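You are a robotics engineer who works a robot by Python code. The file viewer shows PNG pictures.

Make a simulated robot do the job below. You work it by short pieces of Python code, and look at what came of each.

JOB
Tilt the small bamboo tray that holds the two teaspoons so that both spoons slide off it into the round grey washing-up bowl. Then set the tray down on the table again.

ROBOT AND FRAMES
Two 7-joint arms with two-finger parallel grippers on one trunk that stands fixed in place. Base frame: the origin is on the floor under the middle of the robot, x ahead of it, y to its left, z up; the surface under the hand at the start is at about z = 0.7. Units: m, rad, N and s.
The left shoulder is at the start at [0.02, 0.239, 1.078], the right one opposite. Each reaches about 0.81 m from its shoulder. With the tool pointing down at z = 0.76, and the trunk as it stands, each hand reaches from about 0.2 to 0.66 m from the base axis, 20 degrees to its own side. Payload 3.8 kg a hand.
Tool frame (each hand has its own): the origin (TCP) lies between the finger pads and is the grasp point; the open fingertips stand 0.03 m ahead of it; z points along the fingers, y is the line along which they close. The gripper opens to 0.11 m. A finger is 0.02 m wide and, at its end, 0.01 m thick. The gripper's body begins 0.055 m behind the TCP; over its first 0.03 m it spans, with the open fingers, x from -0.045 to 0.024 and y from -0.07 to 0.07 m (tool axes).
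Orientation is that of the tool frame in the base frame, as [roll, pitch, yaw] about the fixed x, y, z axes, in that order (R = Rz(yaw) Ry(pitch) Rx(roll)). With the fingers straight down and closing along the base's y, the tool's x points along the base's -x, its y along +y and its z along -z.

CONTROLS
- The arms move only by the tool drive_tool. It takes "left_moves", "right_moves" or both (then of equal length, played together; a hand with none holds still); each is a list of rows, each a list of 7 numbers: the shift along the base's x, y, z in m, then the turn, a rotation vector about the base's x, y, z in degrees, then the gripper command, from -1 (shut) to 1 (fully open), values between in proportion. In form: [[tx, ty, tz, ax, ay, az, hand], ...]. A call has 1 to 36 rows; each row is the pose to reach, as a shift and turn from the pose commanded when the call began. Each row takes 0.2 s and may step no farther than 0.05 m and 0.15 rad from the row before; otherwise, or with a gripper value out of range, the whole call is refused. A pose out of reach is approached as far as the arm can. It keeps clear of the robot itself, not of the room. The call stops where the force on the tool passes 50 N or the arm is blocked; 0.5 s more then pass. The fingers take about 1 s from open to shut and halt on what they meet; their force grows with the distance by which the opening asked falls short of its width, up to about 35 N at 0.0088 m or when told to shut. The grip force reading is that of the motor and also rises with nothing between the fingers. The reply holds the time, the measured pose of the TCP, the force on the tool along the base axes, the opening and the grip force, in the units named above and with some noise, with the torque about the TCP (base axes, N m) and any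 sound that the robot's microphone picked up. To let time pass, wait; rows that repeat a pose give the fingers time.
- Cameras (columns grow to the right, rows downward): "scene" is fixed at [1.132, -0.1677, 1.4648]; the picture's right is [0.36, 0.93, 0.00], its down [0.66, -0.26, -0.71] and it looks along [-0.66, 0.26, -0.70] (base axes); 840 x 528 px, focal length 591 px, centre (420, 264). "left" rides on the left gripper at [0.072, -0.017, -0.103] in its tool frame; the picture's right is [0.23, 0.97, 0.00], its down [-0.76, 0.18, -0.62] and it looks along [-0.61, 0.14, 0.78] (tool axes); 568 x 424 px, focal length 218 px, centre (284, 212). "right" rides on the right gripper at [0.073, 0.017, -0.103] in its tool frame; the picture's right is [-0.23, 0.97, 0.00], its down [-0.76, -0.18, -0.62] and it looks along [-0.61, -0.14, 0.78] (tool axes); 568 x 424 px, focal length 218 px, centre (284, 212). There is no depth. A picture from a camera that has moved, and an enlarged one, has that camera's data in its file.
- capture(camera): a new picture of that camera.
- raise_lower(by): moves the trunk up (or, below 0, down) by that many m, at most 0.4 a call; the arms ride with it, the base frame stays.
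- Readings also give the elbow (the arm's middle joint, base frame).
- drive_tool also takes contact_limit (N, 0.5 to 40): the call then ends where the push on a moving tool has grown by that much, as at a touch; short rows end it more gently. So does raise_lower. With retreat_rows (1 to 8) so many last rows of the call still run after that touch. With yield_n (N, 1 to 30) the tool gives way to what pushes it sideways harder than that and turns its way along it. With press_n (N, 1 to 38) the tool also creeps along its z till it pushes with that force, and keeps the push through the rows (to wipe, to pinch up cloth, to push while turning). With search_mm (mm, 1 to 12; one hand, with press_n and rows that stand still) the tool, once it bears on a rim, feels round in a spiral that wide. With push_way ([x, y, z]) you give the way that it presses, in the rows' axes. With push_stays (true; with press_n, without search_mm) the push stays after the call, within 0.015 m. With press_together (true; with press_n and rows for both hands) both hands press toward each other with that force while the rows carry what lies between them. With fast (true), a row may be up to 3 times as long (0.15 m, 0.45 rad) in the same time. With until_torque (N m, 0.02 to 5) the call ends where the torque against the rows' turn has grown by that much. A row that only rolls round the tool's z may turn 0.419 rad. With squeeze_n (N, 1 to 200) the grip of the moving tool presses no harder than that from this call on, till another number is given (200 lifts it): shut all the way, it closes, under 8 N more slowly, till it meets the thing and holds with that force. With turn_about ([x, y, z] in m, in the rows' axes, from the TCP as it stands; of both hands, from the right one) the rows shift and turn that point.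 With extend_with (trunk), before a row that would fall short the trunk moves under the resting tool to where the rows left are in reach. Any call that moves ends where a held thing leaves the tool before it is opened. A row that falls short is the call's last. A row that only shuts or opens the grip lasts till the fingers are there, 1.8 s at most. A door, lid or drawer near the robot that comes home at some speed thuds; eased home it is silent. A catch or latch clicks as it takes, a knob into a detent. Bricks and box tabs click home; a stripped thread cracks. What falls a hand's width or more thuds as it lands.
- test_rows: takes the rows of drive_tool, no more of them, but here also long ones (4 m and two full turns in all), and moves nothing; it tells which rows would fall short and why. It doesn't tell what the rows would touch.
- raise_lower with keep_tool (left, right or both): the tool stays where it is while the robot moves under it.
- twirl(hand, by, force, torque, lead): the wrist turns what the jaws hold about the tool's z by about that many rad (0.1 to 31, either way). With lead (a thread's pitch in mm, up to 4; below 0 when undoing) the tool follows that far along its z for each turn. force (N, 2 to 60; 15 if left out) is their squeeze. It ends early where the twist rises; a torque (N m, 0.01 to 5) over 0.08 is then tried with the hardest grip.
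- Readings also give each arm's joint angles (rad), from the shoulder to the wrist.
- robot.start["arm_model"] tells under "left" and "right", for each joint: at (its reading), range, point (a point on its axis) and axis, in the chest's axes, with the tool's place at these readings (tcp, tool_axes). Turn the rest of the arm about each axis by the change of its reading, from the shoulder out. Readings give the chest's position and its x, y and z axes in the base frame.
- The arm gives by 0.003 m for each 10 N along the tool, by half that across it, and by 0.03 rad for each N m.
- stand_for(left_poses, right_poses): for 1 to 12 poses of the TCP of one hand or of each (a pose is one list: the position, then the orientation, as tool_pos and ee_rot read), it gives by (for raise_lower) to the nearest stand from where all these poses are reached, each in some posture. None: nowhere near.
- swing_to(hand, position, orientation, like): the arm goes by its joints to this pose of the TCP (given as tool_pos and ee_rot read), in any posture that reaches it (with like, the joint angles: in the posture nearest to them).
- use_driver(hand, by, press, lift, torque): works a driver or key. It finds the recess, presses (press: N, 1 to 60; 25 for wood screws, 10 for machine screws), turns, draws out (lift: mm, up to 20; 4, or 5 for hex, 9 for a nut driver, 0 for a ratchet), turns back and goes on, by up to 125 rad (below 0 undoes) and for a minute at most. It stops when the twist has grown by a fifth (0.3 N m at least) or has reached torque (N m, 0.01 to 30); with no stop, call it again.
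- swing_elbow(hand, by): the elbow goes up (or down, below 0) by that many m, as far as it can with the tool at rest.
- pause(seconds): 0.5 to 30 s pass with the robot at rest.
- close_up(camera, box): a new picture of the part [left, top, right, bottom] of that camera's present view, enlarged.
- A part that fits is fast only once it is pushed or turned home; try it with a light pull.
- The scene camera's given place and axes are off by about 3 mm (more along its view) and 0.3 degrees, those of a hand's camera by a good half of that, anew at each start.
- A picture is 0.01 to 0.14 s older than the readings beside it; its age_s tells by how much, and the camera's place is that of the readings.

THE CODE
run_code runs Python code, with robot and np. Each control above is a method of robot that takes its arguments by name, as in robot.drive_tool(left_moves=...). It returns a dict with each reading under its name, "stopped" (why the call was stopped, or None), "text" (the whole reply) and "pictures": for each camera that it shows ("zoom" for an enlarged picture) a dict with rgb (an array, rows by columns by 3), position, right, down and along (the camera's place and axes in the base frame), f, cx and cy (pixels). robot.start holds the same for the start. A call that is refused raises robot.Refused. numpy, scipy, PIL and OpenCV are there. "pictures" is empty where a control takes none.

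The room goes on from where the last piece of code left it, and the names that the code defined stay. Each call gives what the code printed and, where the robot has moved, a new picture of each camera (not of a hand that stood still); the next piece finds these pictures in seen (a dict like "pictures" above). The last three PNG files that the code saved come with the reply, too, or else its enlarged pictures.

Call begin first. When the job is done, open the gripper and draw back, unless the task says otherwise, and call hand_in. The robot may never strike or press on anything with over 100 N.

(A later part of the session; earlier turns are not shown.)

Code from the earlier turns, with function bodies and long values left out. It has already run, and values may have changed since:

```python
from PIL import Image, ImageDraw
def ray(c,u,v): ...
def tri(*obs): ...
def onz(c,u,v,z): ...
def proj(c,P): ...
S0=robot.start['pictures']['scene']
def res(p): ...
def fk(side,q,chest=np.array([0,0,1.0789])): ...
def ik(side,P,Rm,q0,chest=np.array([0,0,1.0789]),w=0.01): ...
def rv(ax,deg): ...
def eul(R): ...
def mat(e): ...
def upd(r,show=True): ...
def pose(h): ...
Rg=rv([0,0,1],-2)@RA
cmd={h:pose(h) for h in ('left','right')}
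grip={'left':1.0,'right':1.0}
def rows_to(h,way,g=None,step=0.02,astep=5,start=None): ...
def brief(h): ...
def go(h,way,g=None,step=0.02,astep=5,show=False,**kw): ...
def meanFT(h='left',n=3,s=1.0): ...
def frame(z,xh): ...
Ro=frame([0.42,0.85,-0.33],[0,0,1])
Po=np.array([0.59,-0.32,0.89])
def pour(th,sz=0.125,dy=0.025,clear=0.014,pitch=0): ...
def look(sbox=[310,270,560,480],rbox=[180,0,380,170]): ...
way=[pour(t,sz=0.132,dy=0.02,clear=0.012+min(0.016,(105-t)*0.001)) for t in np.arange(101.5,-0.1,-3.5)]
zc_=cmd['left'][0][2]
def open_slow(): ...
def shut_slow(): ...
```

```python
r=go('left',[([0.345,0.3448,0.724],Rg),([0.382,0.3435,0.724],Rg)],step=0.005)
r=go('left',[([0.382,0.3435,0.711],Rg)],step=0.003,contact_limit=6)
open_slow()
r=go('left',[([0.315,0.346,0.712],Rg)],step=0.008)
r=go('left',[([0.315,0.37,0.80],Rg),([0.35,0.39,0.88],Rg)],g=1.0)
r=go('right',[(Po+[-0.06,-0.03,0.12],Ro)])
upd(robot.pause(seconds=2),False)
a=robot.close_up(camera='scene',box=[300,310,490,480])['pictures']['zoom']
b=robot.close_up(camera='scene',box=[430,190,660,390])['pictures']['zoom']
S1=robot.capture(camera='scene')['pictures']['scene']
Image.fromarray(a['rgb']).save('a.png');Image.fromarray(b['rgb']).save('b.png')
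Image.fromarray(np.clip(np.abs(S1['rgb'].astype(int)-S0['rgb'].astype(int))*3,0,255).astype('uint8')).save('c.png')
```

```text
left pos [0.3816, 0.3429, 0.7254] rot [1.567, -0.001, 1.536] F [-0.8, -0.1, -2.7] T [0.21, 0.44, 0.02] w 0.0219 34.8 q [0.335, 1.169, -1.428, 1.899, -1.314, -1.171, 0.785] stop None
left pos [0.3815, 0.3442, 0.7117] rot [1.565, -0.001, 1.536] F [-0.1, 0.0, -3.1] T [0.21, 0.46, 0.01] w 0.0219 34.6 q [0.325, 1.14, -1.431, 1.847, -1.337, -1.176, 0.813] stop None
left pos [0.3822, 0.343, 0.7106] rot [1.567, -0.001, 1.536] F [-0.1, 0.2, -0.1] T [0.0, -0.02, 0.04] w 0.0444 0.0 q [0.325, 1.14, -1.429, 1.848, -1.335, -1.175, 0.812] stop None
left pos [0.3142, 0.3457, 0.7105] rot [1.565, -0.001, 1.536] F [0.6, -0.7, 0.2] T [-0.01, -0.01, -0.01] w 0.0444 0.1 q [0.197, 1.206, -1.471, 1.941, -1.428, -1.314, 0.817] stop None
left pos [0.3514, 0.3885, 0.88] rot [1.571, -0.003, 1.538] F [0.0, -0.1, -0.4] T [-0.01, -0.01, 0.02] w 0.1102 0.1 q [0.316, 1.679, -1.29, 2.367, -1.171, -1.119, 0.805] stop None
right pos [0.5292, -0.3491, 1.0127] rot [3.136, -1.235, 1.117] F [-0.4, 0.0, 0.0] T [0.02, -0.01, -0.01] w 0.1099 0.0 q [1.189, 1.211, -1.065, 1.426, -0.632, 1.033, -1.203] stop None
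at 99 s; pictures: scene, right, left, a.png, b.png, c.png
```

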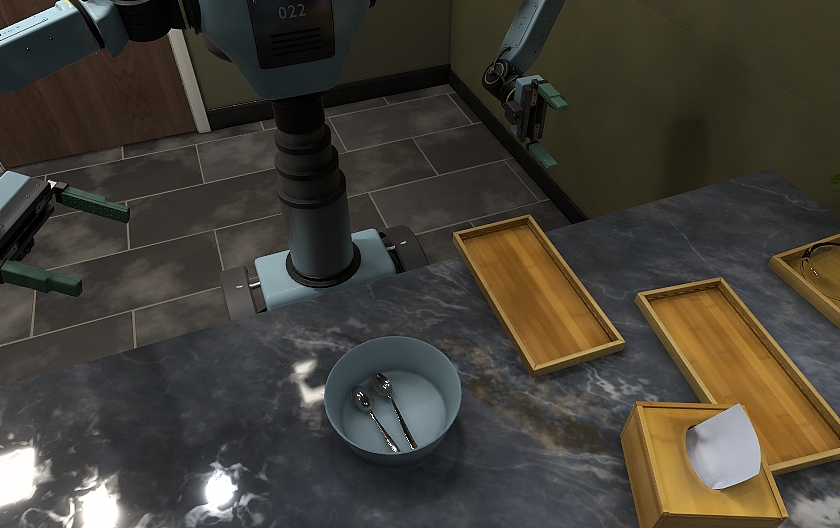

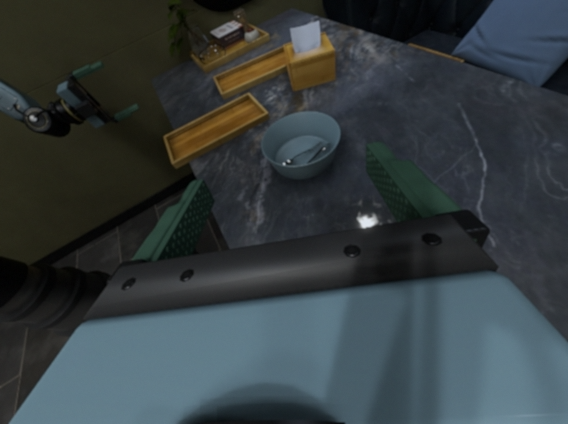

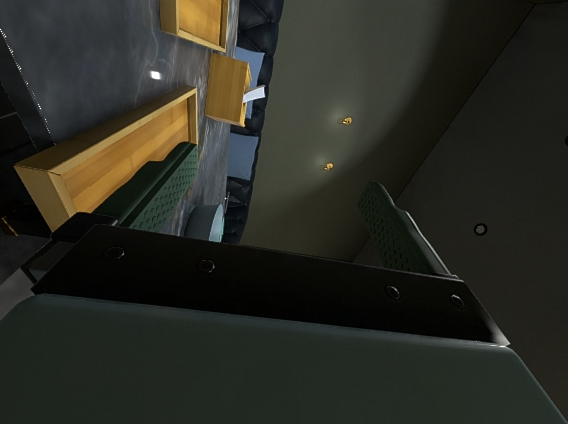

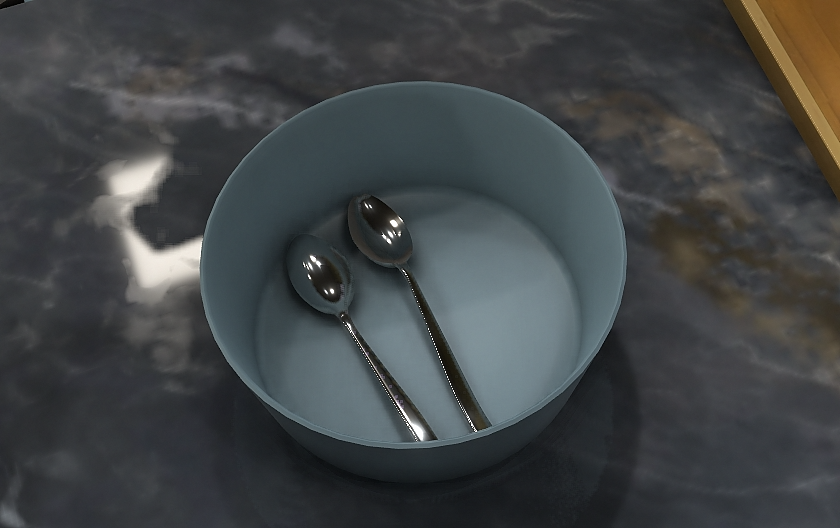

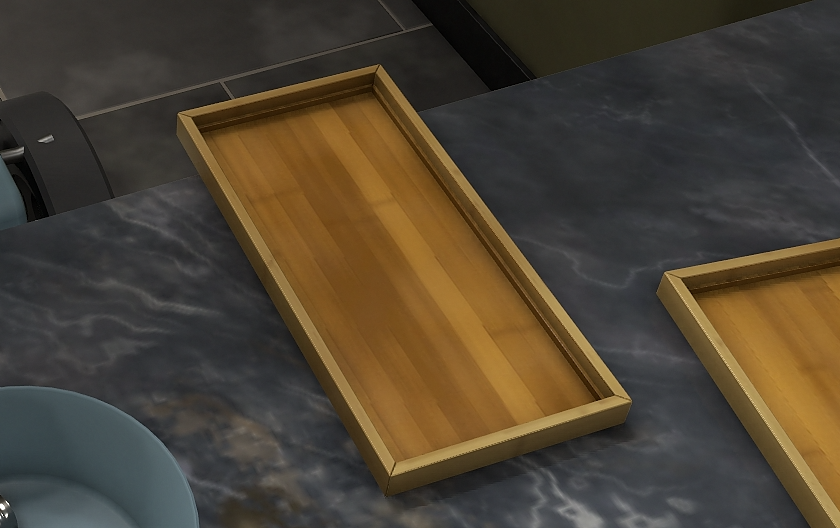

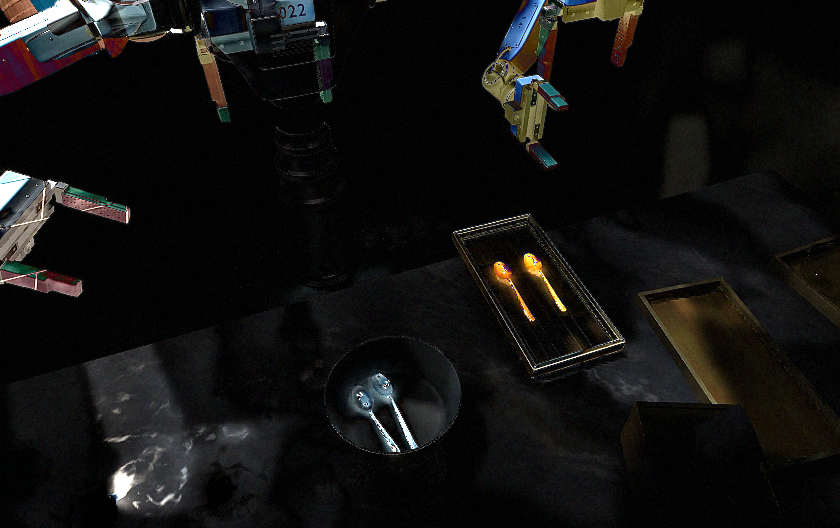

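Request:
hand_in()

```text
Handed in.
```

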